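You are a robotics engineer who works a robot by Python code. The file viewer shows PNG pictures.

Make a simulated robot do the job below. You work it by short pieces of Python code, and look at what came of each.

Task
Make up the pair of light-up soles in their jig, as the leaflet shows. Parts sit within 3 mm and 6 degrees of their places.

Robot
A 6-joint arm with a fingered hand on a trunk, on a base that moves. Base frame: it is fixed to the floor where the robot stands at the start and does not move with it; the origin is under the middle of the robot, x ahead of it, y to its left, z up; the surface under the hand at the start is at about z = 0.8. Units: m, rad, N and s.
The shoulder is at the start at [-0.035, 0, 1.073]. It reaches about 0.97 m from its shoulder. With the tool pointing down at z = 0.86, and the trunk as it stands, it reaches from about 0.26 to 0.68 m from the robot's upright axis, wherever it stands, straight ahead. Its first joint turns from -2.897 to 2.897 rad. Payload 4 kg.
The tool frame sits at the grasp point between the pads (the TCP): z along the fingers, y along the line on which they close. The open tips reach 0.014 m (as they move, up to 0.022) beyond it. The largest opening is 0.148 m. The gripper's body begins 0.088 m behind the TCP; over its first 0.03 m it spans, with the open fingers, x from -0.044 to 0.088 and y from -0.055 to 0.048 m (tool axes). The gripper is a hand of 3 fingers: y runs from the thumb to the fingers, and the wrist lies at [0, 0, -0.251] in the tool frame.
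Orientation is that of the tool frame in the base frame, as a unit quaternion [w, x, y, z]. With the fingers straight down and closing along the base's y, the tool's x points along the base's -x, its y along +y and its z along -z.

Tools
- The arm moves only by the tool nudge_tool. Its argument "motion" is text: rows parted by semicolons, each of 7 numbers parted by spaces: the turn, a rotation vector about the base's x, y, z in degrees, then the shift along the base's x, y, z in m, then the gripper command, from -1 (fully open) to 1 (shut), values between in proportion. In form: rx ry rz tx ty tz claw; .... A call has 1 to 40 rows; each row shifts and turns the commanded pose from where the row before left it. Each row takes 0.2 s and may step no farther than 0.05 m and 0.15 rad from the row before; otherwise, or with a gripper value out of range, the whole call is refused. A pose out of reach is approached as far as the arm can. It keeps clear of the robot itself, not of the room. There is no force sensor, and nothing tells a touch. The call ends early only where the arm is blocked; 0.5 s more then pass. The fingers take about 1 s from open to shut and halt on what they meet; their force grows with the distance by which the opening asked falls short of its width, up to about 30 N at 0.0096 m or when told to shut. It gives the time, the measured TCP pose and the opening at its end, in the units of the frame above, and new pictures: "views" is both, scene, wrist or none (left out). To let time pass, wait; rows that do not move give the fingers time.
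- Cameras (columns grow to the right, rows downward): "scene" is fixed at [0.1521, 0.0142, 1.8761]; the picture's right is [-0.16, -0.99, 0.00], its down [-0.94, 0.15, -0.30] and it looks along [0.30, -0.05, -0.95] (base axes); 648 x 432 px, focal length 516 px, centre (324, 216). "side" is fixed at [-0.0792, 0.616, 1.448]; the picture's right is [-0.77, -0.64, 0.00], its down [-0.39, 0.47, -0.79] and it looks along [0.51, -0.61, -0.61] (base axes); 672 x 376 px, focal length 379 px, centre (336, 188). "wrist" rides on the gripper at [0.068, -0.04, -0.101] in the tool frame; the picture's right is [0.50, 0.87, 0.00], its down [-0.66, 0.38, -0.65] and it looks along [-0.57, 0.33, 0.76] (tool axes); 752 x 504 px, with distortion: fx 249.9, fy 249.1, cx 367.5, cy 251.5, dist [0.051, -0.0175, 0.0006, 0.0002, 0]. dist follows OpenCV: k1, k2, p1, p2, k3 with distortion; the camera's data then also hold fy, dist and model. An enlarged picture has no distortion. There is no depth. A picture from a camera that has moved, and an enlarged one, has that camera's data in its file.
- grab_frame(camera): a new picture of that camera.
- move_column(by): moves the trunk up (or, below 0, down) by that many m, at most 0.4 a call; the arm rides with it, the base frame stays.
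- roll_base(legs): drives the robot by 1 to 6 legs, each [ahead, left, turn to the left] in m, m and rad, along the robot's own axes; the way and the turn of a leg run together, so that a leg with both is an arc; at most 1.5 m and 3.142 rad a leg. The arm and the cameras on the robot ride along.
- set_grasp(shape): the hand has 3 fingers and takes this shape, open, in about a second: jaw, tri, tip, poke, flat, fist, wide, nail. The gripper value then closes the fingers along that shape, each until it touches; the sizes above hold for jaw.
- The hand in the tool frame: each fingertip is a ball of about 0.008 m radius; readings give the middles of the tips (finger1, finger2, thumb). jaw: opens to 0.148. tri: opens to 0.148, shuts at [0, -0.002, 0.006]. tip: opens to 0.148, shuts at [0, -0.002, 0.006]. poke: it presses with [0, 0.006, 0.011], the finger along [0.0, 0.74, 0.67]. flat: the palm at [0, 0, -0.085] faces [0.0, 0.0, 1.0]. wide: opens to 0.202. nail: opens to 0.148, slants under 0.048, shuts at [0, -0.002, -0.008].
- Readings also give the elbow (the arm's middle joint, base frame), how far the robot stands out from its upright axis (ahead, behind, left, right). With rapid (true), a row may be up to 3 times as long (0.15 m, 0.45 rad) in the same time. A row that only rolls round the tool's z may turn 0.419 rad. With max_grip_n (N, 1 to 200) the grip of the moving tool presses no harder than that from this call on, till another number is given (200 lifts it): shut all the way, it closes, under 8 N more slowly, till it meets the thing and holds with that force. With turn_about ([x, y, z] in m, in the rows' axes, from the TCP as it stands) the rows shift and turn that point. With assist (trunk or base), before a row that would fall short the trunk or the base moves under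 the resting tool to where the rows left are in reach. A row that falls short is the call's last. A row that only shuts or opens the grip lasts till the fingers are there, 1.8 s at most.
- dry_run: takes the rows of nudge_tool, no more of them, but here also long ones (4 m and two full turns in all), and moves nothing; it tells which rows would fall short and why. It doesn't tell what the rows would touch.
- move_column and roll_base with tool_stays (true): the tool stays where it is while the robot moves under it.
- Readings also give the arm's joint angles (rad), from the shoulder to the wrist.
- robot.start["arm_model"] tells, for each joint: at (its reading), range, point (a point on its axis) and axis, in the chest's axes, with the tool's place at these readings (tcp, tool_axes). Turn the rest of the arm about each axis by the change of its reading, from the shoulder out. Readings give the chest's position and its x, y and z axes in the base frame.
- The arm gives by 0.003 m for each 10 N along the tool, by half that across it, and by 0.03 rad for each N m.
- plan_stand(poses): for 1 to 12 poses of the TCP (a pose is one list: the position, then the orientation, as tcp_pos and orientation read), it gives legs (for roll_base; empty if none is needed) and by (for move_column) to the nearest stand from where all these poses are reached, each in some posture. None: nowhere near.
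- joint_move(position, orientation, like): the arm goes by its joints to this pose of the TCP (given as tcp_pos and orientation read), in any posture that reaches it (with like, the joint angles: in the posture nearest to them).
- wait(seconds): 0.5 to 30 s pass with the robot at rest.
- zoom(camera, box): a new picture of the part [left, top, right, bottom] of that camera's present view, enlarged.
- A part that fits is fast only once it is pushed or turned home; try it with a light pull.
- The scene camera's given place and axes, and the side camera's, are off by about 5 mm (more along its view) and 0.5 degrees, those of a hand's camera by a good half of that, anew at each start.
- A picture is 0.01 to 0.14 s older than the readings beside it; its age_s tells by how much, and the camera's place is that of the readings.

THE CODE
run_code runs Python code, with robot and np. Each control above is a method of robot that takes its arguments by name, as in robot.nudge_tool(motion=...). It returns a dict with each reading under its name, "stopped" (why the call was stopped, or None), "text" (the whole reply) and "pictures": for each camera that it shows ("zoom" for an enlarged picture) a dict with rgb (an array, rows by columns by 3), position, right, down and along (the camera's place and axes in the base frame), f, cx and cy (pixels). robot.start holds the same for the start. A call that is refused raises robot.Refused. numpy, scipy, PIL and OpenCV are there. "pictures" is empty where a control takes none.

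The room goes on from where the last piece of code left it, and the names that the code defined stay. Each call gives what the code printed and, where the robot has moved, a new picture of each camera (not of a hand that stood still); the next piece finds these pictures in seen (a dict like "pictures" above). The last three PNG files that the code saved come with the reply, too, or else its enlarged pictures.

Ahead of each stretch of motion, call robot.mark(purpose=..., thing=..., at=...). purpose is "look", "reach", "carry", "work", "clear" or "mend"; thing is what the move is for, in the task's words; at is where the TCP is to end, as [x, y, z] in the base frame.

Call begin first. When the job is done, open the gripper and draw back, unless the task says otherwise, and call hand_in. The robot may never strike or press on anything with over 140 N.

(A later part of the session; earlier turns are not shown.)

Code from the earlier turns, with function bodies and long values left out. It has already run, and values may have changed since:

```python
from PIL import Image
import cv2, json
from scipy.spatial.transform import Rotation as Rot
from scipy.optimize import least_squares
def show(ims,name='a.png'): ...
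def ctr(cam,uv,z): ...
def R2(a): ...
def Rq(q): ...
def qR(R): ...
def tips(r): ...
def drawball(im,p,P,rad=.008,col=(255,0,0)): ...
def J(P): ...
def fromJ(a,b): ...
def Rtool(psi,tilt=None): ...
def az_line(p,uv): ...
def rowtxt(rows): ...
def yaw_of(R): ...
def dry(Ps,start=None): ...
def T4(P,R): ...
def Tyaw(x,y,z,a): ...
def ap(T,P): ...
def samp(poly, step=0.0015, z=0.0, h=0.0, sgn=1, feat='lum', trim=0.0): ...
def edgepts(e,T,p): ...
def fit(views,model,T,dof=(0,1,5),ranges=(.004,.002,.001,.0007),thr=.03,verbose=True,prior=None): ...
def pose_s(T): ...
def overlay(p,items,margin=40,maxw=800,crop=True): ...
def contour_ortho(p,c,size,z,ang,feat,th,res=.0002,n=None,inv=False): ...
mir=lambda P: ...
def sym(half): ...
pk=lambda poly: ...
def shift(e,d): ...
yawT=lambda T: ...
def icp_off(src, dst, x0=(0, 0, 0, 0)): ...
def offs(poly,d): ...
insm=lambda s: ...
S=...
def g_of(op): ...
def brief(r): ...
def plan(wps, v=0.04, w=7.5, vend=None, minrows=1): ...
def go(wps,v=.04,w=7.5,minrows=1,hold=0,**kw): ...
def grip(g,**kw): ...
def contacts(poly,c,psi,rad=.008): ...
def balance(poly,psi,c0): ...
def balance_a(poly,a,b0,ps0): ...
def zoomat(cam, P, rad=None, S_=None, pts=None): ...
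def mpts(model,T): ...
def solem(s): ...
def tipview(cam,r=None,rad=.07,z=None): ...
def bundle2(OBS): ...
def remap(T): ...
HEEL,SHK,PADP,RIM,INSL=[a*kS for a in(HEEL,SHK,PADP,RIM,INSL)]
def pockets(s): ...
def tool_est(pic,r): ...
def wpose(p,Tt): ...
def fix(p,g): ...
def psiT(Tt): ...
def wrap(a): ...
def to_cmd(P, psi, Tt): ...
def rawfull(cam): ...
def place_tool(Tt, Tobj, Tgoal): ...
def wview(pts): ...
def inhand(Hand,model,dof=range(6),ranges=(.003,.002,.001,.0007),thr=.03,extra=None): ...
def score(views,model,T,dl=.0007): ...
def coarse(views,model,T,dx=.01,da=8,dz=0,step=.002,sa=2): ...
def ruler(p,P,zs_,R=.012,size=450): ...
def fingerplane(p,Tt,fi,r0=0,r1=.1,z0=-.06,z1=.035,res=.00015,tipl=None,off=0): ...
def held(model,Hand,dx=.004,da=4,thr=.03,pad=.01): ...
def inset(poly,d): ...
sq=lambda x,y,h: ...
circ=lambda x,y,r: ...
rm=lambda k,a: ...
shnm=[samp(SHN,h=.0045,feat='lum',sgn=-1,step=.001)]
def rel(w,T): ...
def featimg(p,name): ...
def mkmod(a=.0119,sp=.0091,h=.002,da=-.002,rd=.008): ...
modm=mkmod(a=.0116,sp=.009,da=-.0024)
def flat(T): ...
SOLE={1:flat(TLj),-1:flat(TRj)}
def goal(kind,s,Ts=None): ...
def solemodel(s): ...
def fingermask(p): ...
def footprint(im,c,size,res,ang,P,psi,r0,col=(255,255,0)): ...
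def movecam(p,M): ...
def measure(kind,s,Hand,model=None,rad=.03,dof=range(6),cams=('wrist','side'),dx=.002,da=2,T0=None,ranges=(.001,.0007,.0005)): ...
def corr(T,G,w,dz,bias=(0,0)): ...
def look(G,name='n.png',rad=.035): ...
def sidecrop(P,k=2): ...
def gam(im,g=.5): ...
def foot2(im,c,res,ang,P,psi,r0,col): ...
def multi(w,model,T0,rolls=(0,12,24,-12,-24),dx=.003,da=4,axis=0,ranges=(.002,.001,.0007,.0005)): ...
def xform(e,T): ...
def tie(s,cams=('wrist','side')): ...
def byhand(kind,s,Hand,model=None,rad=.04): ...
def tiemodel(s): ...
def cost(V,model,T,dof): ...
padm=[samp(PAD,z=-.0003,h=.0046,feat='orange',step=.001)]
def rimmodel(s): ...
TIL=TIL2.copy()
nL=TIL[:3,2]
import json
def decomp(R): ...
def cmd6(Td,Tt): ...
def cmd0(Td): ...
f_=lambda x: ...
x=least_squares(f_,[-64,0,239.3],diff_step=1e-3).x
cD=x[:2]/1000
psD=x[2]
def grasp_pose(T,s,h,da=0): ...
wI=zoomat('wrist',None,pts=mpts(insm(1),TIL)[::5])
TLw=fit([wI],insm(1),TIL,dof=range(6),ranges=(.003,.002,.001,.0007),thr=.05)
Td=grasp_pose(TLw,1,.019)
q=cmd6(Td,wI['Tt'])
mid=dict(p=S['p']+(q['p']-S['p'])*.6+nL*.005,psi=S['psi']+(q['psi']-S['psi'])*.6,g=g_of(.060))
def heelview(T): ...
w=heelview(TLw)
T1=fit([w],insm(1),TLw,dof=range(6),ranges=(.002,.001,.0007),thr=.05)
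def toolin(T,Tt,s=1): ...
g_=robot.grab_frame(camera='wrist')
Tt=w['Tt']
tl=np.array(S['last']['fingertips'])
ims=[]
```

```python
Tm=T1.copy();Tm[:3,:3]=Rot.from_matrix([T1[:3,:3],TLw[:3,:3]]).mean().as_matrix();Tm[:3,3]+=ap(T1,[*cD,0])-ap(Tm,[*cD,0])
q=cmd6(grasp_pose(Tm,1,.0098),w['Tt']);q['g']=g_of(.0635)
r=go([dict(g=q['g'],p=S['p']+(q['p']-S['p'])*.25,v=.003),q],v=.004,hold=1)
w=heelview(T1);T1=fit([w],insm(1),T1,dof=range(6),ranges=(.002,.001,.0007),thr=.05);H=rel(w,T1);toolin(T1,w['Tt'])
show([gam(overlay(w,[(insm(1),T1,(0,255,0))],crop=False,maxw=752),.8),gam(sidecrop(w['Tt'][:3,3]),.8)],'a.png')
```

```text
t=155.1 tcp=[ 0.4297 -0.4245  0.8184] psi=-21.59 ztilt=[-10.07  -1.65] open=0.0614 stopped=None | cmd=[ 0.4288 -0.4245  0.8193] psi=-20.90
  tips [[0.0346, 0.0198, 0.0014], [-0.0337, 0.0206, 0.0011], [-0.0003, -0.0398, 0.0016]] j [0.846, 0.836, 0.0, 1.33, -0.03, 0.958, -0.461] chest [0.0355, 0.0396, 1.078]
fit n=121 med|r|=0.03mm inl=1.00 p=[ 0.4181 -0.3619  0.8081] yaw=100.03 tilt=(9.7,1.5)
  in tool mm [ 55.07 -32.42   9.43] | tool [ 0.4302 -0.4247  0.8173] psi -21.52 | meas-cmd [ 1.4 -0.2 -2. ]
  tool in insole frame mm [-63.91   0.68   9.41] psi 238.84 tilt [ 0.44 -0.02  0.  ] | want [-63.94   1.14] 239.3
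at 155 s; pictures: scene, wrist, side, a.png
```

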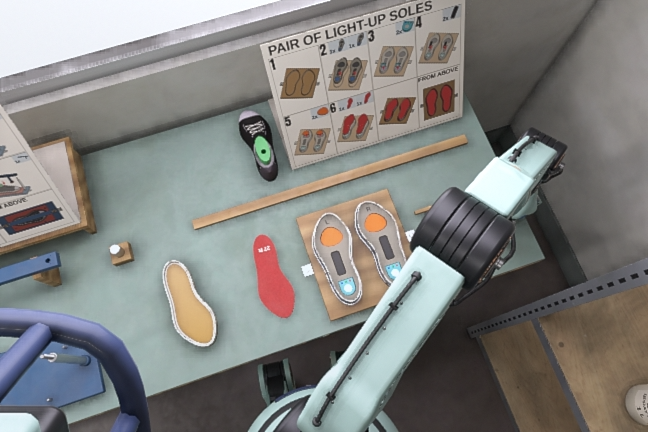

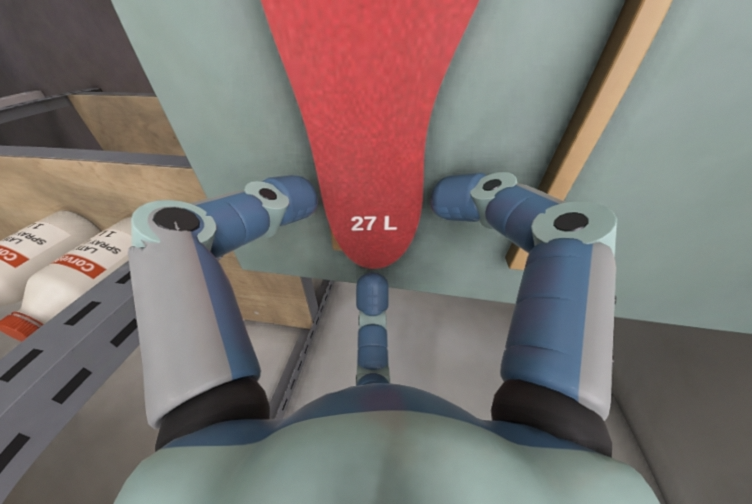

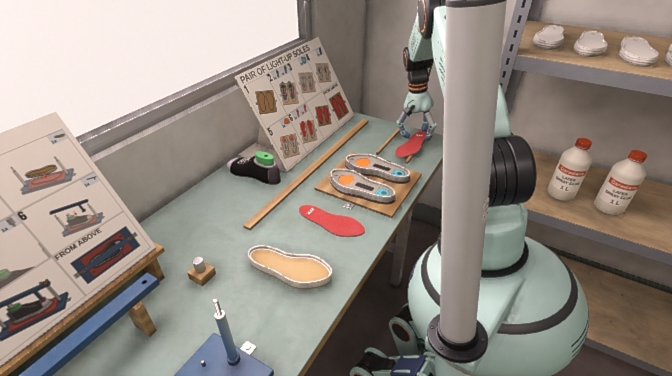

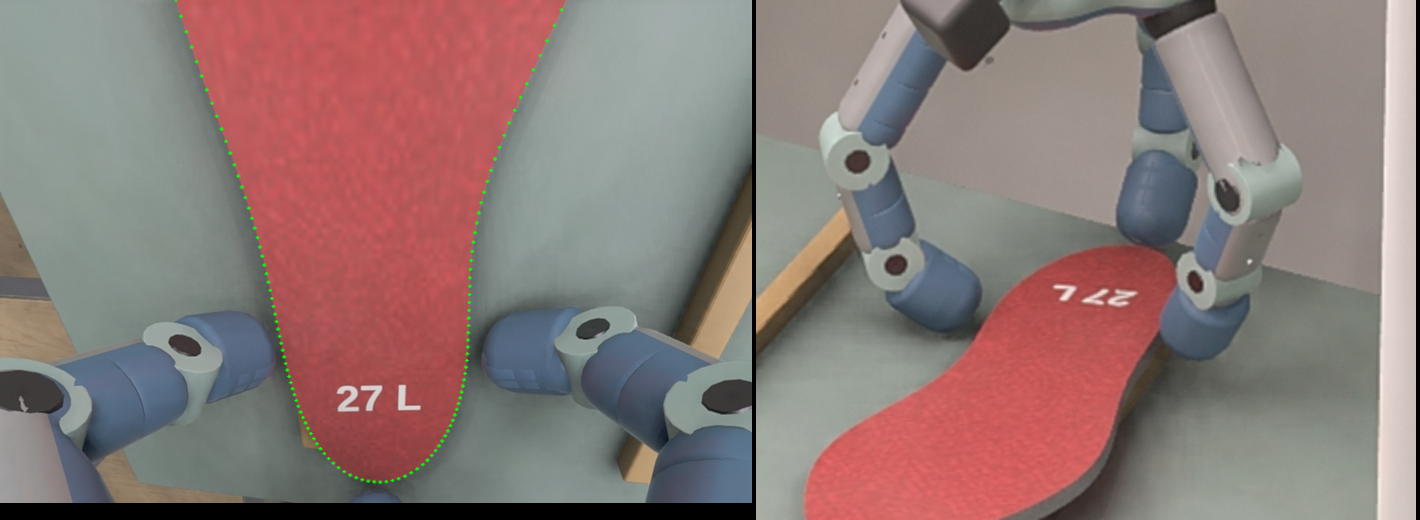

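```python
q=cmd6(grasp_pose(Tm@Tyaw(*(np.linalg.inv(Tm)@np.r_[ap(T1,[*cD,0]),1])[:3]-np.r_[cD,0],0),1,.0055),w['Tt']);print(q,S['p'])
q['g']=g_of(.057);q['tilt']=S['tilt'].copy()
r=go([dict(g=q['g'],p=S['p']+(q['p']-S['p'])*.4,v=.002),q],v=.002,hold=1,max_grip_n=8)
w=heelview(T1);T1=fit([w],insm(1),T1,dof=range(6),ranges=(.002,.001,.0007),thr=.05);H=rel(w,T1);toolin(T1,w['Tt'])
show([gam(overlay(w,[(insm(1),T1,(0,255,0))],crop=False,maxw=752),.8),gam(sidecrop(w['Tt'][:3,3]),.8)],'a.png')
```

```text
{'p': array([ 0.4277, -0.4247,  0.8156]), 'psi': np.float64(-20.462384718539), 'tilt': array([-1.5388, 10.0599,  0.    ])} [ 0.4288 -0.4245  0.8193]
t=156.2 tcp=[ 0.4292 -0.4235  0.8136] psi=-20.92 ztilt=[-10.06  -1.7 ] open=0.0570 stopped=None | cmd=[ 0.4277 -0.4247  0.8156] psi=-20.46
  tips [[0.0287, 0.017, -0.0033], [-0.0286, 0.0166, -0.0026], [-0.0002, -0.0351, -0.0008]] j [0.846, 0.84, 0.0, 1.335, -0.031, 0.949, -0.469] chest [0.0357, 0.0396, 1.078]
fit n=118 med|r|=0.04mm inl=0.98 p=[ 0.419  -0.3613  0.8083] yaw=99.77 tilt=(12.1,1.0)
  in tool mm [ 55.48 -31.14   5.43] | tool [ 0.4297 -0.424   0.8137] psi -20.91 | meas-cmd [ 2.   0.7 -1.8]
  tool in insole frame mm [-63.5    1.51   6.54] psi 239.51 tilt [-1.82  1.04  0.  ] | want [-63.94   1.14] 239.3
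at 156 s; pictures: scene, wrist, side, a.png
```

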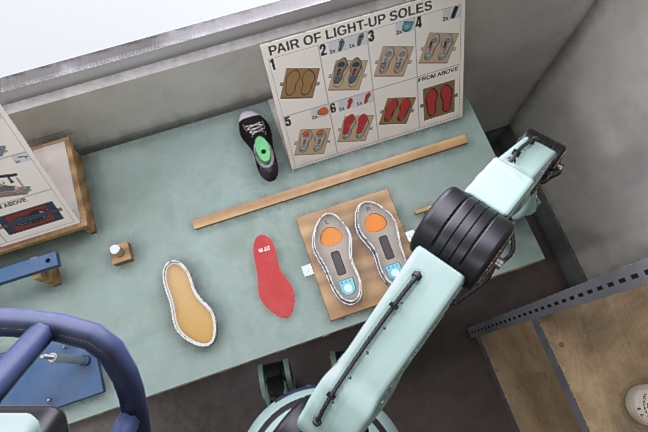

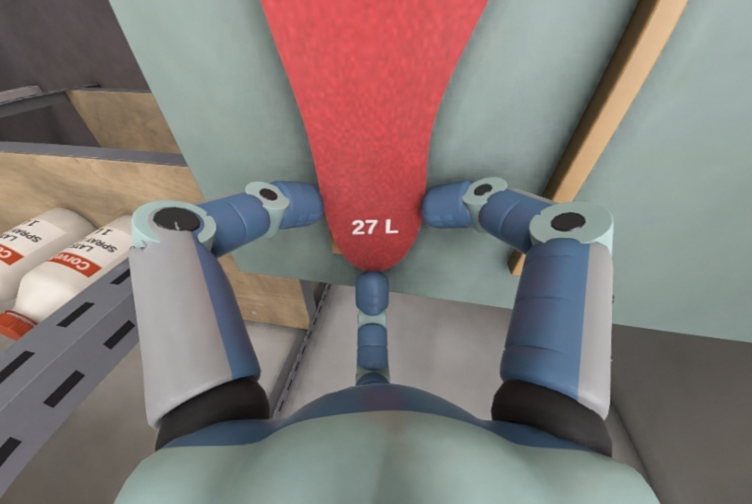

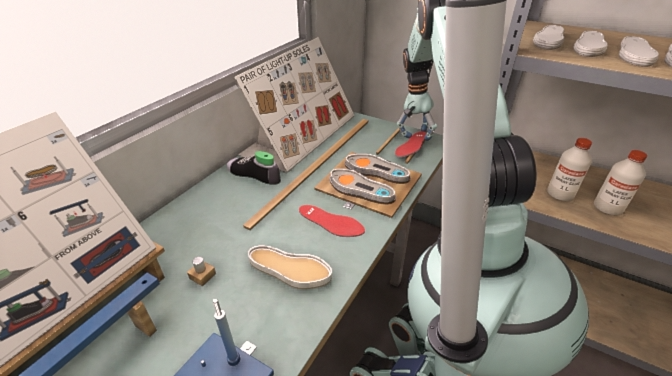

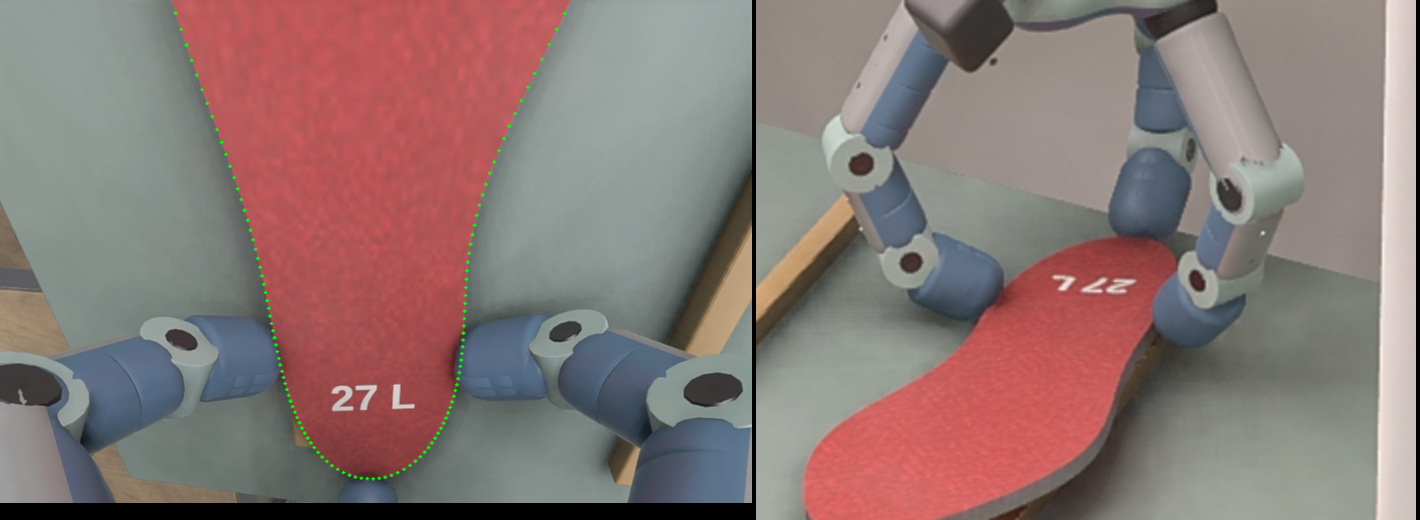

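```python
Tt=w['Tt'];tl=np.array(S['last']['fingertips'])
print('tips base',ap(Tt,tl));print('tips insole frame mm',np.round(ap(np.linalg.inv(T1)@Tt,tl)*1000,1))
pp=np.array([[-.047,-.0238,0],[-.093,0,0],[-.047,.0255,0],[.046,-.0374,0],[.034,.0354,0]])
print('edge top now',ap(T1,pp)[:,2],'before',ap(Tm,pp)[:,2],ap(TLw,pp)[:,2])
vd=zoomat('side',TIL[:3,3],.115)
Tsd=fit([vd],insm(1),TIL,dof=range(6),ranges=(.003,.002,.001,.0007),thr=.05)
z1=zoomat('side',ap(Tt,tl[0]),.02);z2=zoomat('wrist',ap(Tt,tl[0]+[0,0,.006]),.016)
show([gam(cv2.resize(z1['rgb'][100:280,230:450],None,fx=3,fy=3,interpolation=cv2.INTER_CUBIC),.7),gam(z2['rgb'],.6)],'a.png')
```

```text
tips base [[ 0.4558 -0.403   0.8118]
 [ 0.4357 -0.4565  0.8163]
 [ 0.3974 -0.4118  0.82  ]]
tips insole frame mm [[-47.3 -27.6  10.5]
 [-96.5   1.8   9.7]
 [-45.9  31.9   6.1]]
edge top now [0.8024 0.8064 0.8127 0.8014 0.8163] before [0.8036 0.8077 0.8124 0.8016 0.8144] [0.8025 0.8066 0.8115 0.8005 0.8138]
fit n=192 med|r|=0.07mm inl=0.94 p=[ 0.4161 -0.3606  0.8089] yaw=100.02 tilt=(12.9,1.0)
at 156 s; pictures: a.png
```

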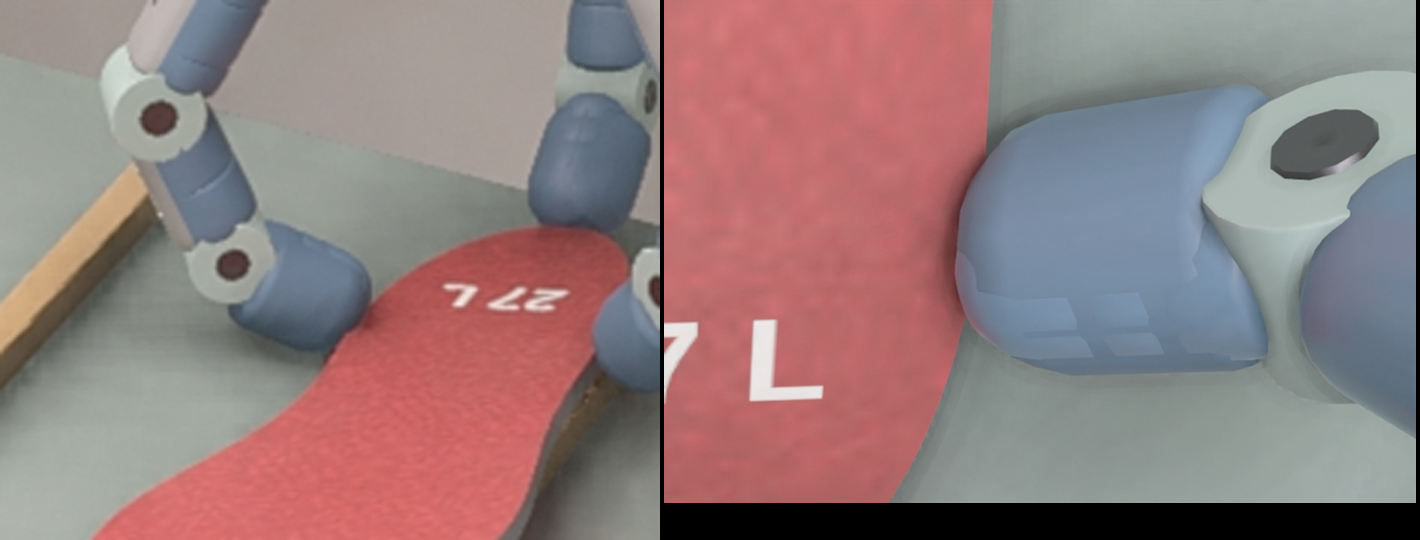

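```python
ax=T1[:3,0];Td=Tt.copy();Td[:3,:3]=Rot.from_rotvec(ax*np.radians(1.8)).as_matrix()@Tt[:3,:3];Td[:3,3]+=[0,0,-.0016]
print('tips after',ap(Td,tl)[:,2]-ap(Tt,tl)[:,2])
q=cmd6(Td,Tt);print(q)
r=go([q],v=.001,hold=1)
w=heelview(T1);T1=fit([w],insm(1),T1,dof=range(6),ranges=(.002,.001,.0007),thr=.05);H=rel(w,T1);toolin(T1,w['Tt'])
def tipsin(T,w):
    tl=np.array(S['last']['fingertips']);a=np.round(ap(np.linalg.inv(T)@w['Tt'],tl)*1000,1);print('  tips z base',ap(w['Tt'],tl)[:,2],'in insole frame',a.tolist(),'r',np.round(np.hypot(tl[:,0],tl[:,1])*1000,1));return a
a=tipsin(T1,w)
show([gam(overlay(w,[(insm(1),T1,(0,255,0))],crop=False,maxw=752),.8),gam(sidecrop(w['Tt'][:3,3]),.8)],'a.png')
```

```text
tips after [-0.0025 -0.0016 -0.0007]
{'p': array([ 0.4277, -0.4247,  0.814 ]), 'psi': np.float64(-20.42919122028985), 'tilt': array([-1.9181, 11.8705,  0.    ])}
t=157.1 tcp=[ 0.4291 -0.4255  0.8128] psi=-21.01 ztilt=[-11.57  -1.92] open=0.0545 stopped=None | cmd=[ 0.4277 -0.4247  0.814 ] psi=-20.43
  tips [[0.0298, 0.0176, -0.0033], [-0.029, 0.0171, -0.0033], [-0.0007, -0.0359, -0.0033]] j [0.836, 0.852, 0.0, 1.316, -0.059, 0.972, -0.443] chest [0.0356, 0.0396, 1.078]
fit n=118 med|r|=0.04mm inl=0.97 p=[ 0.4185 -0.3623  0.8088] yaw=99.62 tilt=(13.9,0.4)
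  in tool mm [ 55.69 -31.26   3.46] | tool [ 0.4291 -0.4253  0.8123] psi -21.02 | meas-cmd [ 1.3 -0.6 -1.6]
  tool in insole frame mm [-63.7    1.52   5.53] psi 239.47 tilt [-1.93  1.9   0.  ] | want [-63.94   1.14] 239.3
  tips z base [0.8093 0.8155 0.822 ] in insole frame [[-46.9, -28.7, 9.3], [-97.2, 1.7, 9.9], [-46.0, 32.9, 7.2]] r [34.6 33.7 35.9]
at 157 s; pictures: scene, wrist, side, a.png
```

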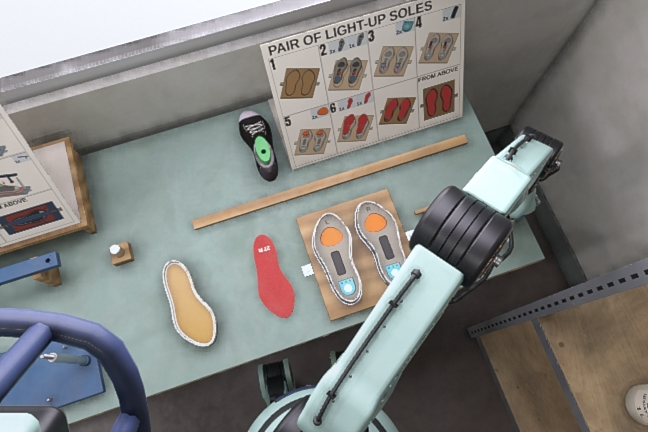

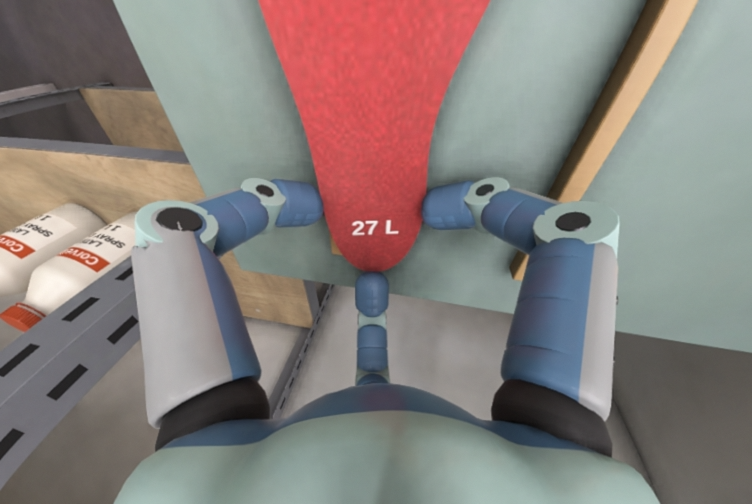

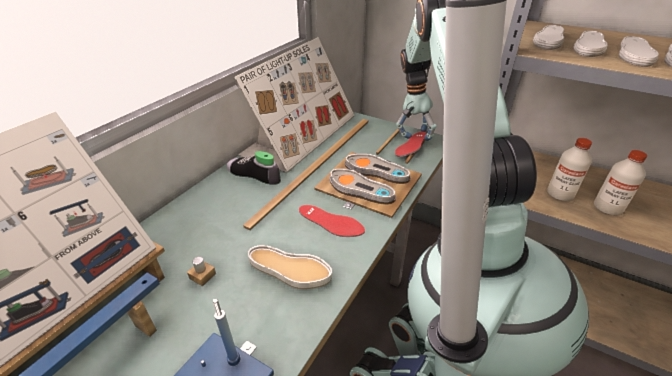

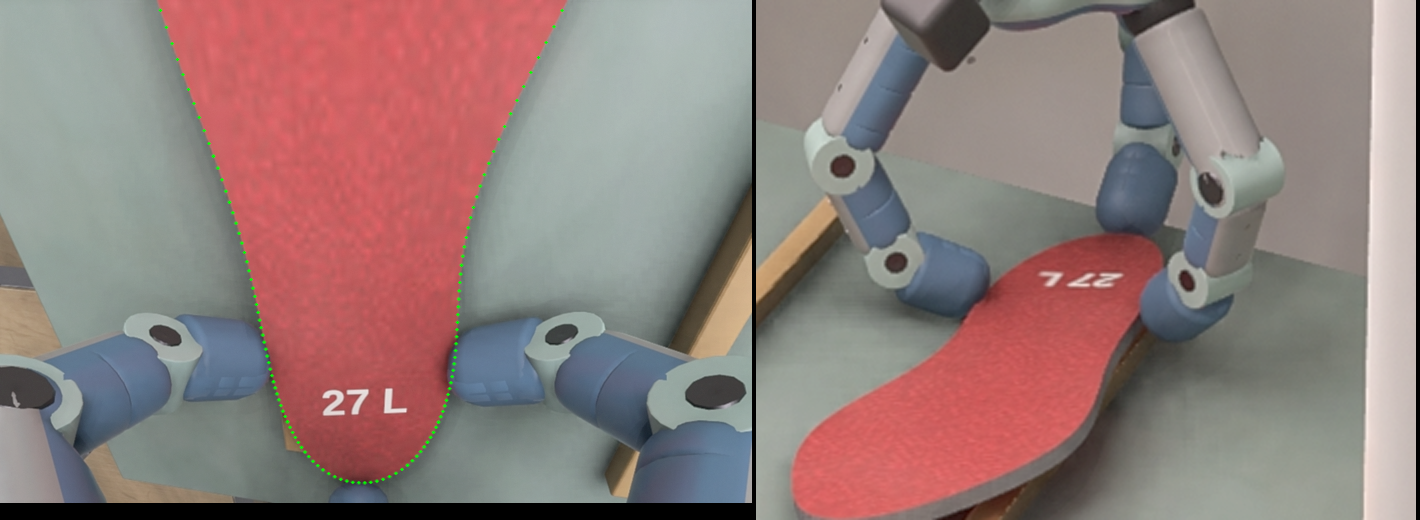

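```python
r=grip(g_of(.051),max_grip_n=6)
w=heelview(T1);T1=fit([w],insm(1),T1,dof=range(6),ranges=(.003,.002,.001,.0007),thr=.05);H=rel(w,T1);toolin(T1,w['Tt']);a=tipsin(T1,w)
show([gam(overlay(w,[(insm(1),T1,(0,255,0))],crop=False,maxw=752),.8),gam(sidecrop(w['Tt'][:3,3]),.8)],'a.png')
```

```text
t=157.8 tcp=[ 0.4291 -0.4254  0.8126] psi=-21.01 ztilt=[-11.57  -1.92] open=0.0528 stopped=None | cmd=[ 0.4277 -0.4247  0.814 ] psi=-20.43
  tips [[0.0292, 0.0167, -0.0048], [-0.0278, 0.0162, -0.0061], [-0.001, -0.0351, -0.0032]] j [0.836, 0.853, 0.0, 1.316, -0.059, 0.972, -0.443] chest [0.0356, 0.0396, 1.078]
fit n=110 med|r|=0.03mm inl=0.95 p=[ 0.4184 -0.3617  0.8092] yaw=99.05 tilt=(14.3,0.6)
  in tool mm [ 56.14 -31.68   2.88] | tool [ 0.4291 -0.4252  0.8121] psi -21.02 | meas-cmd [ 1.3 -0.5 -1.8]
  tool in insole frame mm [-64.34   0.7    4.81] psi 240.08 tilt [-2.32  1.73  0.  ] | want [-63.94   1.14] 239.3
  tips z base [0.8108 0.8181 0.8216] in insole frame [[-47.2, -28.1, 10.3], [-96.3, 0.8, 11.9], [-47.6, 31.7, 6.2]] r [33.6 32.2 35.1]
at 158 s; pictures: scene, wrist, side, a.png
```

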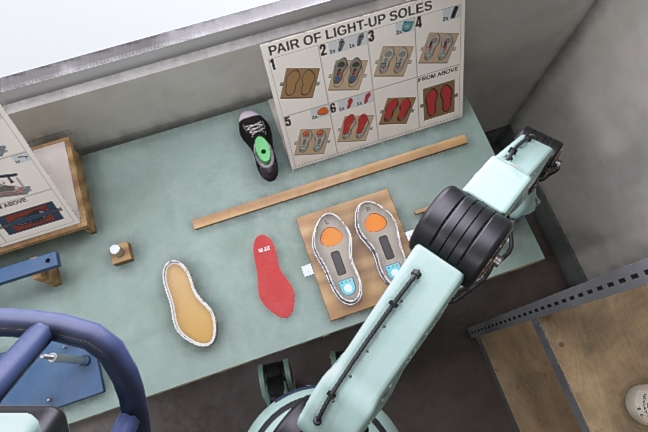

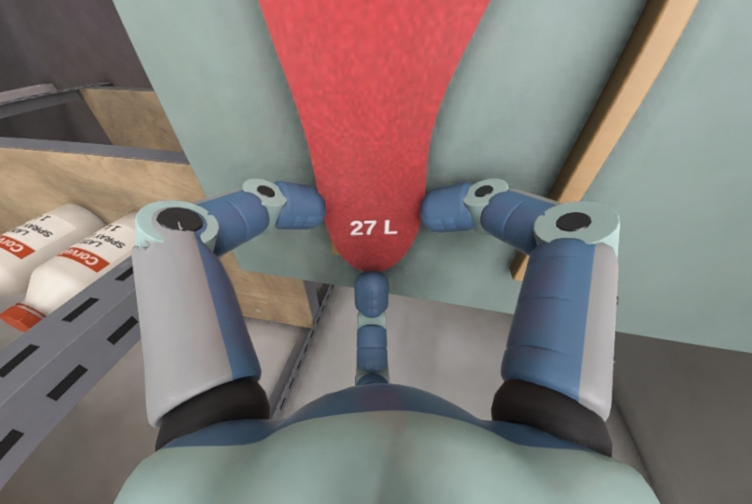

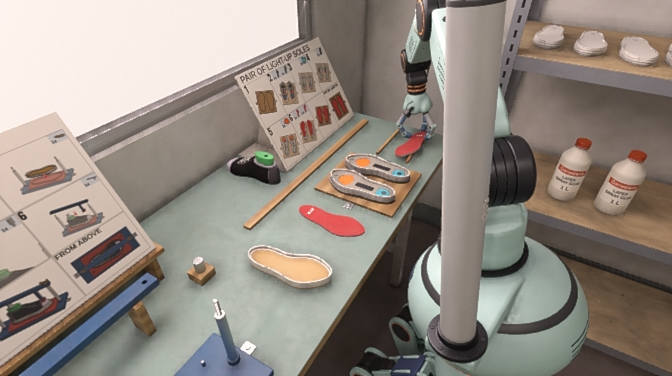

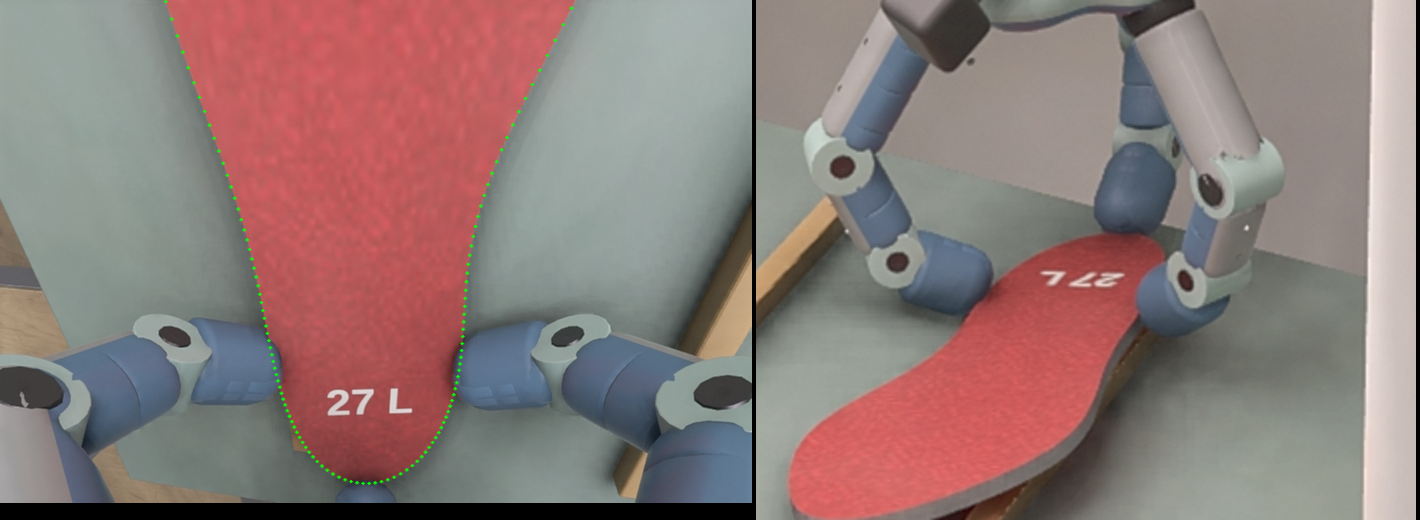

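```python
j=json.load(open('/workdir/runs/start0/pics/332_wrist.json'));print(j)
cur=rawfull('wrist');Ti=np.linalg.inv(cur['Tt'])
def oldview(n):
    p={k:v for k,v in cur.items() if not k.startswith('_f')};p['rgb']=np.array(Image.open('/workdir/runs/start0/pics/%s_wrist.png'%n).convert('RGB'));return movecam(p,np.diag([1,-1,-1,1.])@Ti)
ims=[]
for n,model in (('332',modm),('373',modm),('465',modm),('515',shnm),('550',shnm),('589',padm)):
    p=oldview(n);best=None
    for yaw in range(0,360,10):
        for z in (-.006,-.002,.002):
            T=Tyaw(0,0,z,np.radians(yaw));T=coarse([p],model,T,dx=.006,da=0,step=.002);sc=score([p],model,T,.001)
            if best is None or sc>best[0]:best=(sc,T)
    T=fit([p],model,best[1],dof=(0,1,2,5),ranges=(.003,.002,.001),thr=.04,verbose=False);T=fit([p],model,T,dof=range(6),ranges=(.001,.0007),thr=.04,verbose=False)
    print(n,'h',model[0]['h'],pose_s(T));ims.append(overlay(p,[(model,T,(255,0,0))],margin=25,maxw=280))
show(ims,'a.png')
```

```text
{'position': [0.5785, 0.282, 0.9372], 'right': [0.802, -0.5974, -0.001], 'down': [-0.4497, -0.6046, 0.6574], 'along': [-0.3934, -0.5267, -0.7535], 'f': 249.9, 'cx': 367.5, 'cy': 251.5, 'fy': 249.1, 'dist': [0.051, -0.0175, 0.0006, 0.0002, 0], 'model': 'radial', 'age_s': 0.074}
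332 h 0.0076 p=[-0.0004  0.001   0.0033] yaw=-29.86 tilt=(-0.3,-0.2)
373 h 0.0076 p=[ 0.     -0.0014  0.0055] yaw=-14.17 tilt=(-0.2,-1.6)
465 h 0.0076 p=[-0.      0.0014  0.0056] yaw=-20.75 tilt=(-0.6,-0.8)
515 h 0.0045 p=[0.003  0.0078 0.003 ] yaw=0.82 tilt=(-2.6,22.8)
550 h 0.0045 p=[-0.0002  0.0081  0.0038] yaw=0.73 tilt=(-2.8,23.1)
589 h 0.0046 p=[0.0016 0.0006 0.0003] yaw=-91.92 tilt=(-0.3,-1.5)
at 158 s; pictures: a.png
```

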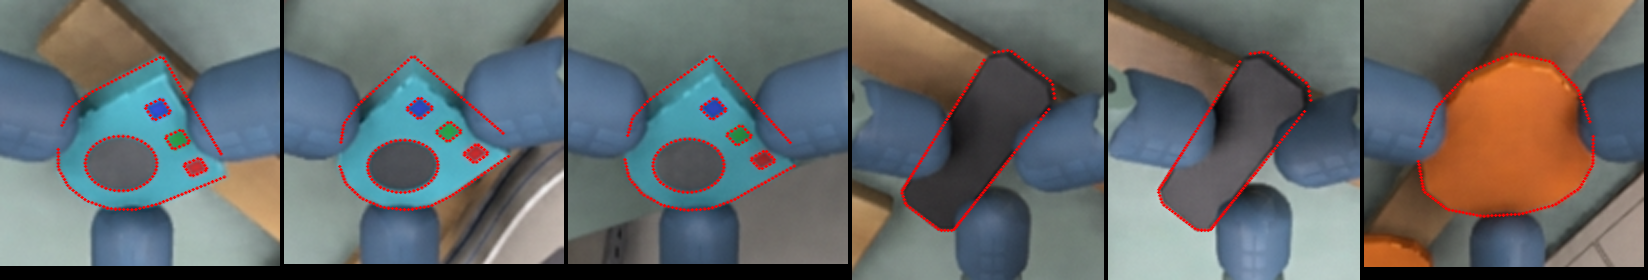

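```python
robot.mark(purpose='mend',thing='left insole (27 L)',at=[float(v) for v in w['Tt'][:3,3]])
Tt=w['Tt'];piv=ap(Tt,[.0298,.0176,-.0033]);Rr=Rot.from_rotvec(-T1[:3,0]*np.radians(2.1)).as_matrix()
Td=Tt.copy();Td[:3,:3]=Rr@Tt[:3,:3];Td[:3,3]=piv+Rr@(Tt[:3,3]-piv)+[0,0,.003]
q=cmd6(Td,Tt);q['g']=g_of(.0615);print(q)
r=go([q],v=.004,hold=2,max_grip_n=8)
w=heelview(T1);T1=fit([w],insm(1),Tm,dof=range(6),ranges=(.004,.002,.001,.0007),thr=.05);H=rel(w,T1);toolin(T1,w['Tt']);a=tipsin(T1,w)
show([gam(overlay(w,[(insm(1),T1,(0,255,0))],crop=False,maxw=752),.8),gam(sidecrop(w['Tt'][:3,3]),.8)],'a.png')
```

```text
{'p': array([ 0.4276, -0.4247,  0.8159]), 'psi': np.float64(-20.490810509257955), 'tilt': array([-1.5762,  9.7994,  0.    ]), 'g': 0.16891891891891886}
t=158.9 tcp=[ 0.4285 -0.4255  0.8141] psi=-20.85 ztilt=[-10.07  -1.71] open=0.0608 stopped=None | cmd=[ 0.4276 -0.4247  0.8159] psi=-20.49
  tips [[0.0317, 0.0199, -0.0018], [-0.033, 0.0184, 0.0001], [-0.0005, -0.0396, 0.0009]] j [0.848, 0.838, 0.0, 1.339, -0.031, 0.948, -0.469] chest [0.0356, 0.0396, 1.078]
fit n=119 med|r|=0.05mm inl=1.00 p=[ 0.4152 -0.3608  0.8084] yaw=102.02 tilt=(10.6,1.7)
  in tool mm [ 56.47 -34.03   6.66] | tool [ 0.4285 -0.4254  0.8147] psi -20.87 | meas-cmd [ 0.9 -0.7 -1.1]
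  tool in insole frame mm [-65.89   1.75   6.74] psi 237.46 tilt [-0.44  0.09  0.  ] | want [-63.94   1.14] 239.3
  tips z base [0.8106 0.8147 0.82  ] in insole frame [[-49.9, -32.1, 8.8], [-103.6, 4.0, 6.7], [-45.0, 35.4, 5.6]] r [37.4 37.8 39.6]
at 159 s; pictures: scene, wrist, side, a.png
```

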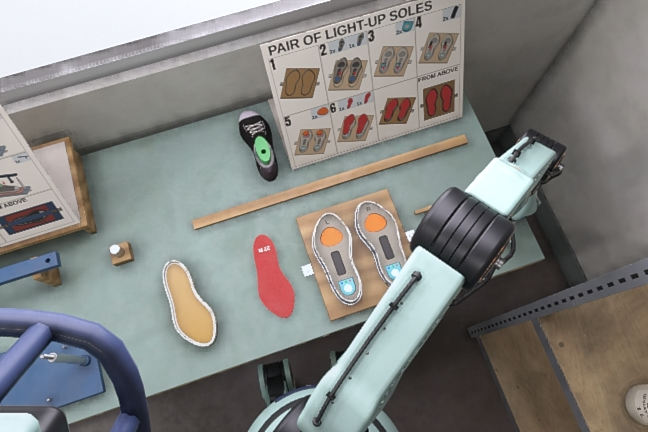

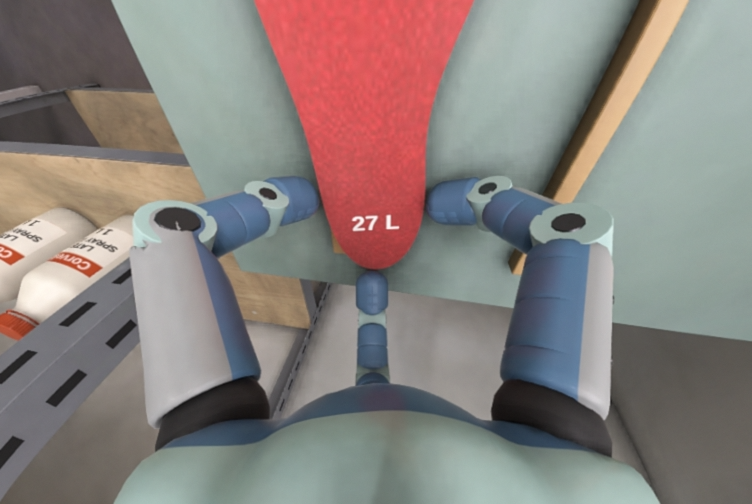

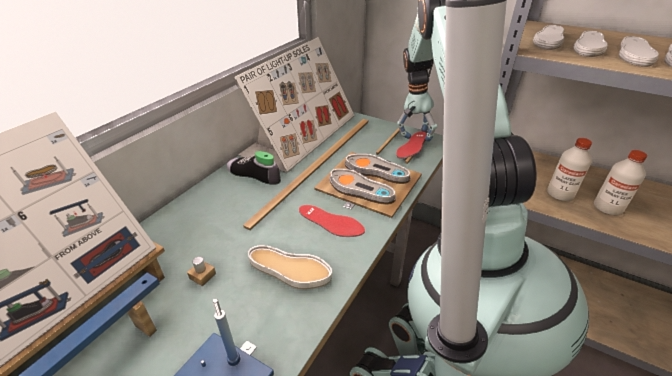

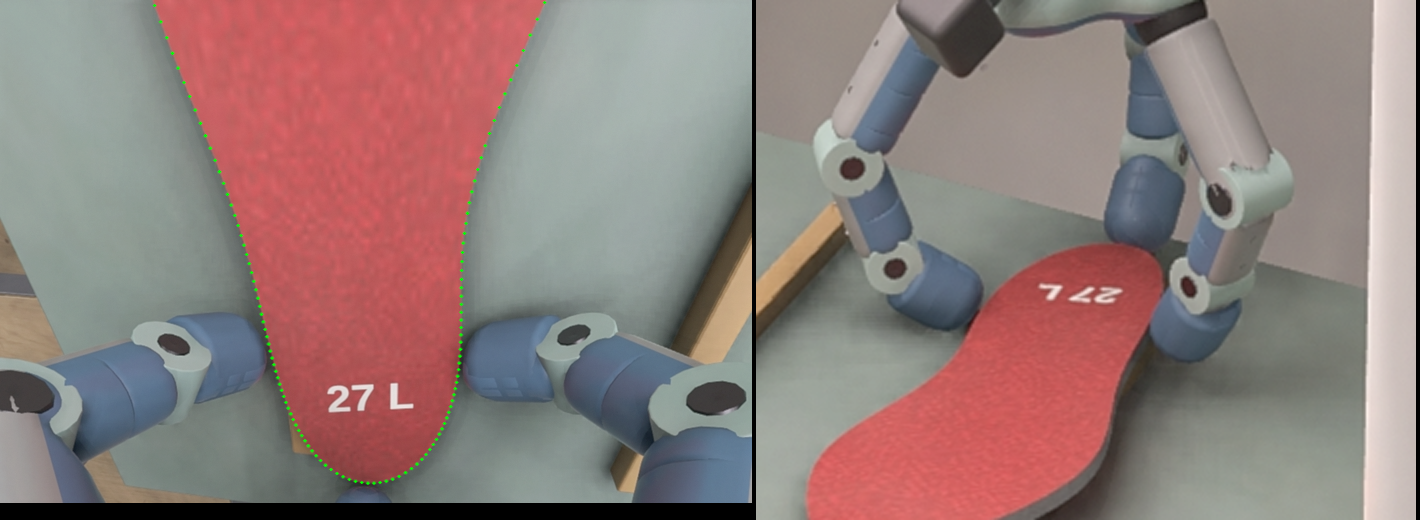

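```python
Tt=w['Tt'];Td=Tt.copy();Td[:3,:3]=Rot.from_rotvec(T1[:3,2]*np.radians(1.6)).as_matrix()@Tt[:3,:3];Td[:3,3]+=T1[:3,0]*.0017
q=cmd6(Td,Tt);q2=dict(p=q['p']+[0,0,-.0027],v=.002)
r=go([q,q2],v=.003,hold=0)
r=grip(g_of(.055),max_grip_n=8)
w=heelview(T1);T1=fit([w],insm(1),T1,dof=range(6),ranges=(.004,.002,.001,.0007),thr=.05);H=rel(w,T1);toolin(T1,w['Tt']);a=tipsin(T1,w)
show([gam(overlay(w,[(insm(1),T1,(0,255,0))],crop=False,maxw=752),.8),gam(sidecrop(w['Tt'][:3,3]),.8)],'a.png')
```

```text
t=159.6 tcp=[ 0.4296 -0.4221  0.8125] psi=-19.30 ztilt=[-9.65 -1.42] open=0.0618 stopped=None | cmd=[ 0.4272 -0.423   0.8132] psi=-18.89
  tips [[0.0317, 0.0184, -0.0012], [-0.033, 0.0184, 0.0001], [-0.0005, -0.0396, 0.0009]] j [0.848, 0.838, 0.0, 1.34, -0.021, 0.944, -0.503] chest [0.0355, 0.0399, 1.0781]
t=160.5 tcp=[ 0.4284 -0.4225  0.8123] psi=-19.32 ztilt=[-9.83 -1.55] open=0.0578 stopped=None | cmd=[ 0.4272 -0.423   0.8132] psi=-18.89
  tips [[0.0289, 0.0163, -0.003], [-0.0288, 0.0158, -0.0019], [-0.0003, -0.0344, -0.0016]] j [0.846, 0.84, 0.0, 1.342, -0.024, 0.944, -0.499] chest [0.0356, 0.0397, 1.078]
fit n=109 med|r|=0.03mm inl=0.95 p=[ 0.4166 -0.3594  0.8095] yaw=102.09 tilt=(14.5,1.1)
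  in tool mm [ 56.02 -32.06   3.65] | tool [ 0.4293 -0.4227  0.8127] psi -19.29 | meas-cmd [ 2.1  0.4 -0.5]
  tool in insole frame mm [-64.41   2.14   5.09] psi 238.62 tilt [-4.44  1.41  0.  ] | want [-63.94   1.14] 239.3
  tips z base [0.8108 0.8144 0.8195] in insole frame [[-48.1, -26.5, 9.9], [-97.2, 3.8, 7.7], [-46.7, 31.7, 4.0]] r [33.2 32.8 34.4]
at 161 s; pictures: scene, wrist, side, a.png
```

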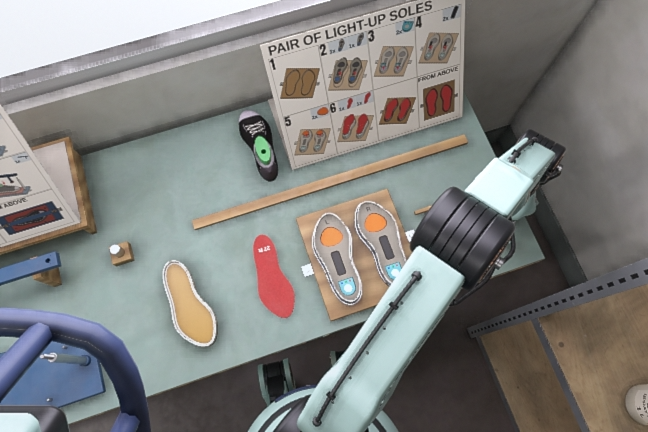

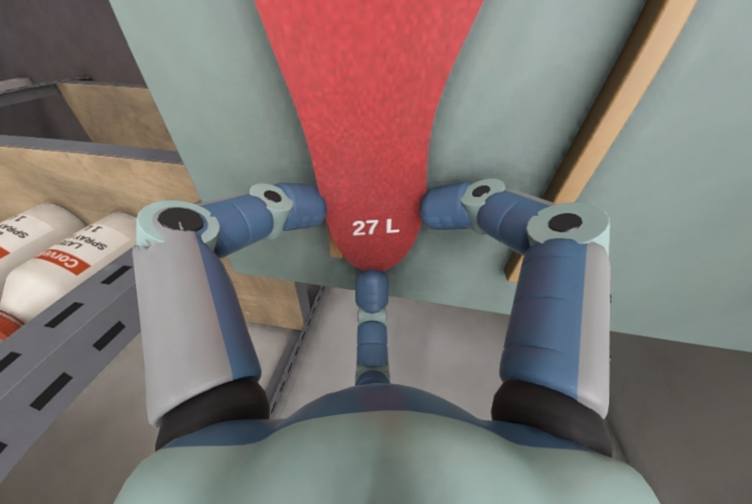

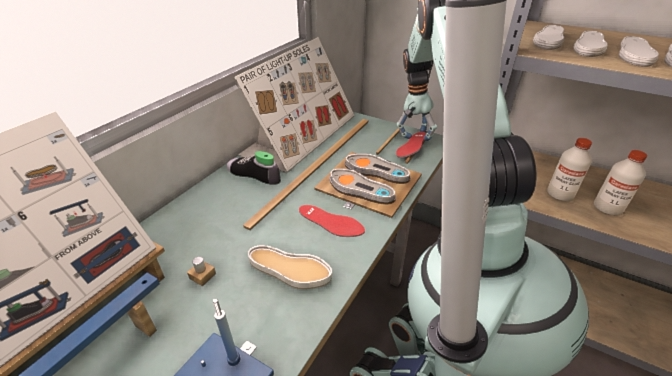

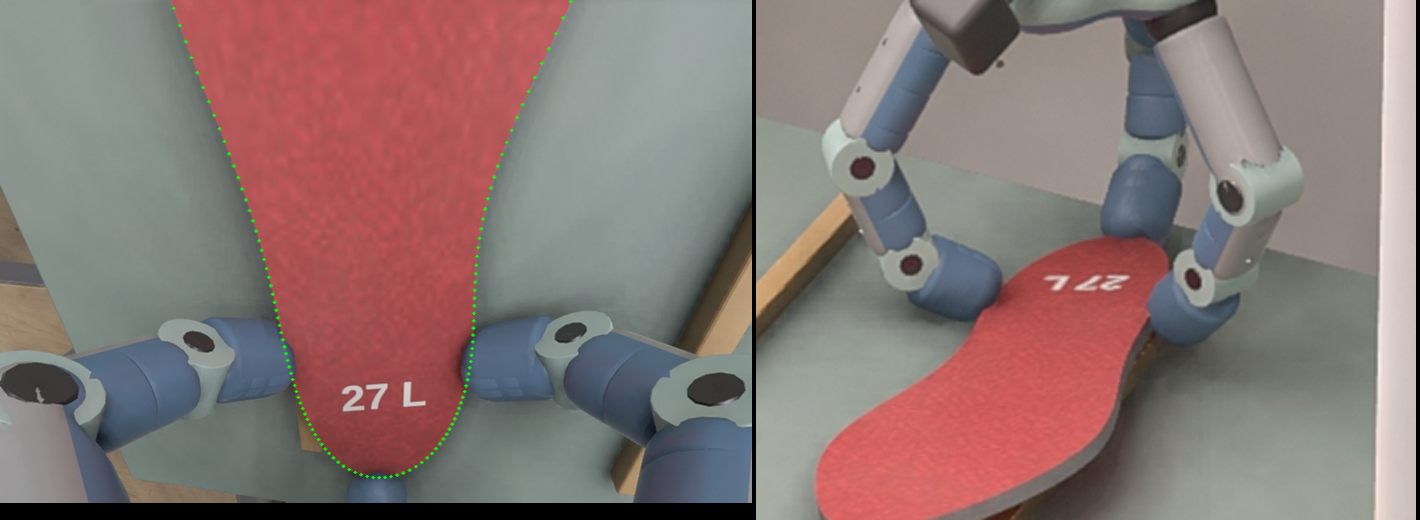

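```python
print('edge top now',ap(T1,pp)[:,2],'natural',ap(Tm,pp)[:,2])
vd=zoomat('side',TIL[:3,3],.115);vs2=zoomat('scene',TIL[:3,3],.115)
Tsd=fit([vd],insm(1),T1,dof=range(6),ranges=(.003,.002,.001,.0007),thr=.05);print(ap(Tsd,pp)[:,2],ap(TIL,pp)[:,2])
Tt=w['Tt'];tl=np.array(S['last']['fingertips'])
z1=zoomat('side',ap(Tt,[0,0,0]),.02);z2=zoomat('wrist',ap(Tt,tl[0]+[0,0,.006]),.016);z3=zoomat('wrist',ap(Tt,tl[2]+[0,0,.006]),.016)
show([gam(cv2.resize(z1['rgb'][110:290,220:460],None,fx=5,fy=5,interpolation=cv2.INTER_CUBIC),.6)],'a.png');show([gam(z3['rgb'],.6),gam(z2['rgb'],.6)],'b.png')
```

```text
edge top now [0.8019 0.8062 0.8141 0.8018 0.8195] natural [0.8036 0.8077 0.8124 0.8016 0.8144]
fit n=193 med|r|=0.07mm inl=0.92 p=[ 0.4148 -0.3594  0.8089] yaw=102.11 tilt=(15.3,1.1)
[0.8009 0.8054 0.8138 0.8009 0.8195] [0.8016 0.8059 0.8106 0.7993 0.8126]
at 161 s; pictures: a.png, b.png
```

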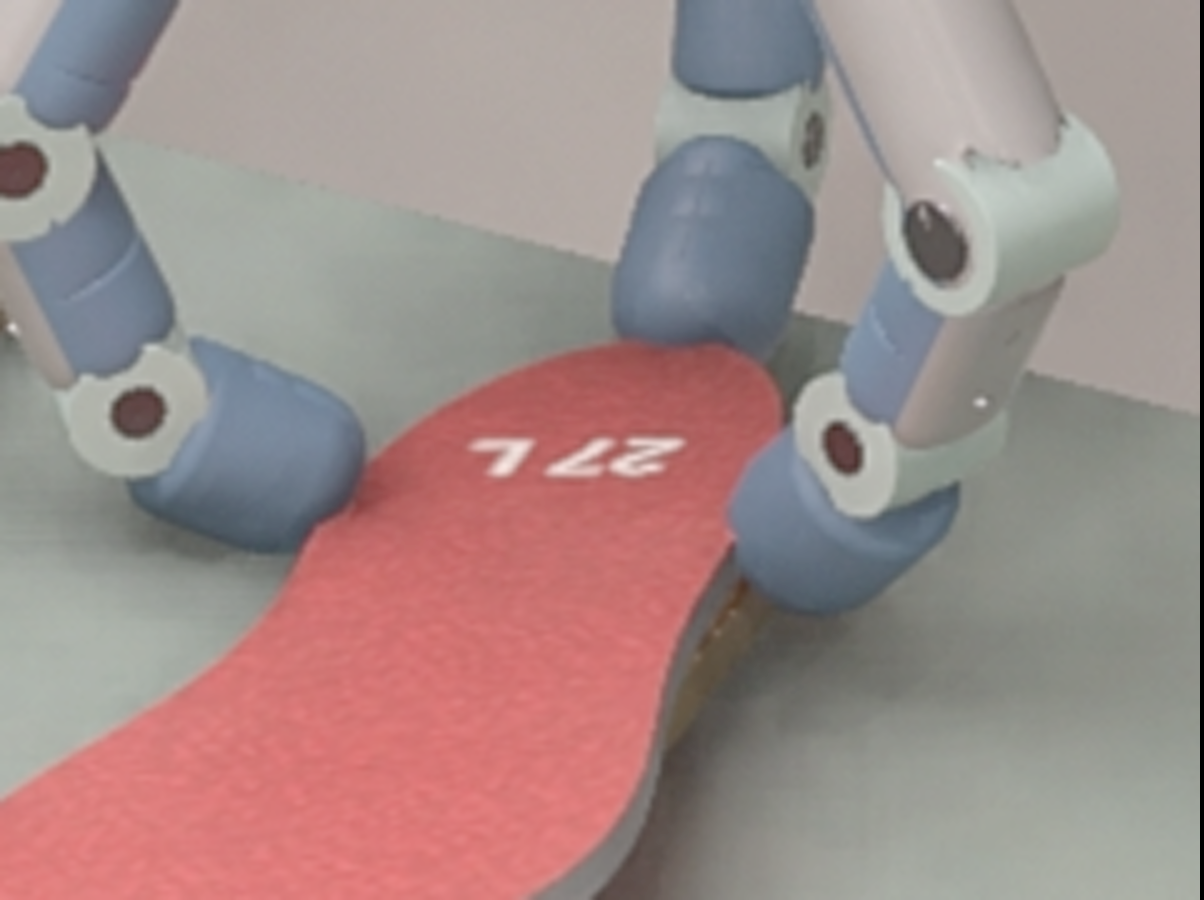

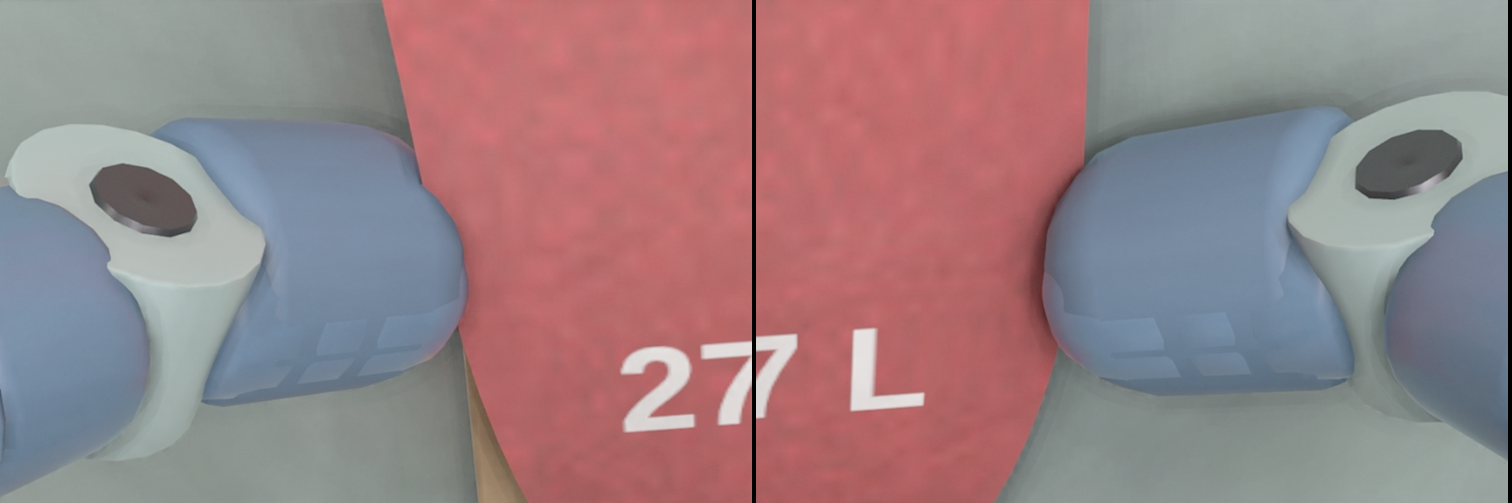

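```python
GL=SOLE[1].copy();H0=np.linalg.inv(w['Tt'])@T1
robot.mark(purpose='carry',thing='left insole (27 L)',at=[float(v) for v in ap(GL,[*cD,.013])])
r=go([dict(d=[0,0,.012])],v=.003,hold=1)
def heldI(H,s=1,T_alt=None):
    w=heelview(rawfull('wrist')['Tt']@H);c=[w['Tt']@H]+([T_alt] if T_alt is not None else []);best=None
    for T0 in c:
        T=fit([w],insm(s),T0,dof=range(6),ranges=(.005,.003,.002,.001,.0007),thr=.05,verbose=False);sc=score([w],insm(s),T,.0003)
        if best is None or sc>best[0]:best=(sc,T)
    T=best[1];print('score %.2f'%best[0],pose_s(T));H2=rel(w,T);toolin(T,w['Tt'],s);tipsin(T,w);return w,T,H2
w,T2,H=heldI(H0,1,T1)
show([gam(overlay(w,[(insm(1),T2,(0,255,0))],crop=False,maxw=752),.8),gam(sidecrop(w['Tt'][:3,3]),.8)],'a.png')
```

```text
t=162.4 tcp=[ 0.4288 -0.4228  0.8237] psi=-19.31 ztilt=[-9.9  -1.46] open=0.0571 stopped=None | cmd=[ 0.4272 -0.423   0.8252] psi=-18.89
  tips [[0.0289, 0.0158, -0.0017], [-0.0283, 0.016, -0.0019], [0.0007, -0.0345, -0.0017]] j [0.85, 0.82, 0.0, 1.344, -0.024, 0.962, -0.503] chest [0.0356, 0.0397, 1.078]
score 13.01 p=[ 0.4136 -0.3593  0.8192] yaw=104.25 tilt=(16.0,2.9)
  in tool mm [ 56.15 -34.47   5.61] | tool [ 0.4289 -0.4235  0.8239] psi -19.28 | meas-cmd [ 1.7 -0.4 -1.3]
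  tool in insole frame mm [-65.85   2.59   5.47] psi 236.73 tilt [-6.2   0.09  0.  ] | want [-63.94   1.14] 239.3
  tips z base [0.8208 0.8256 0.8309] in insole frame [[-50.4, -26.1, 10.3], [-98.3, 4.9, 7.2], [-46.3, 31.1, 4.1]] r [32.9 32.5 34.5]
at 162 s; pictures: scene, wrist, side, a.png
```

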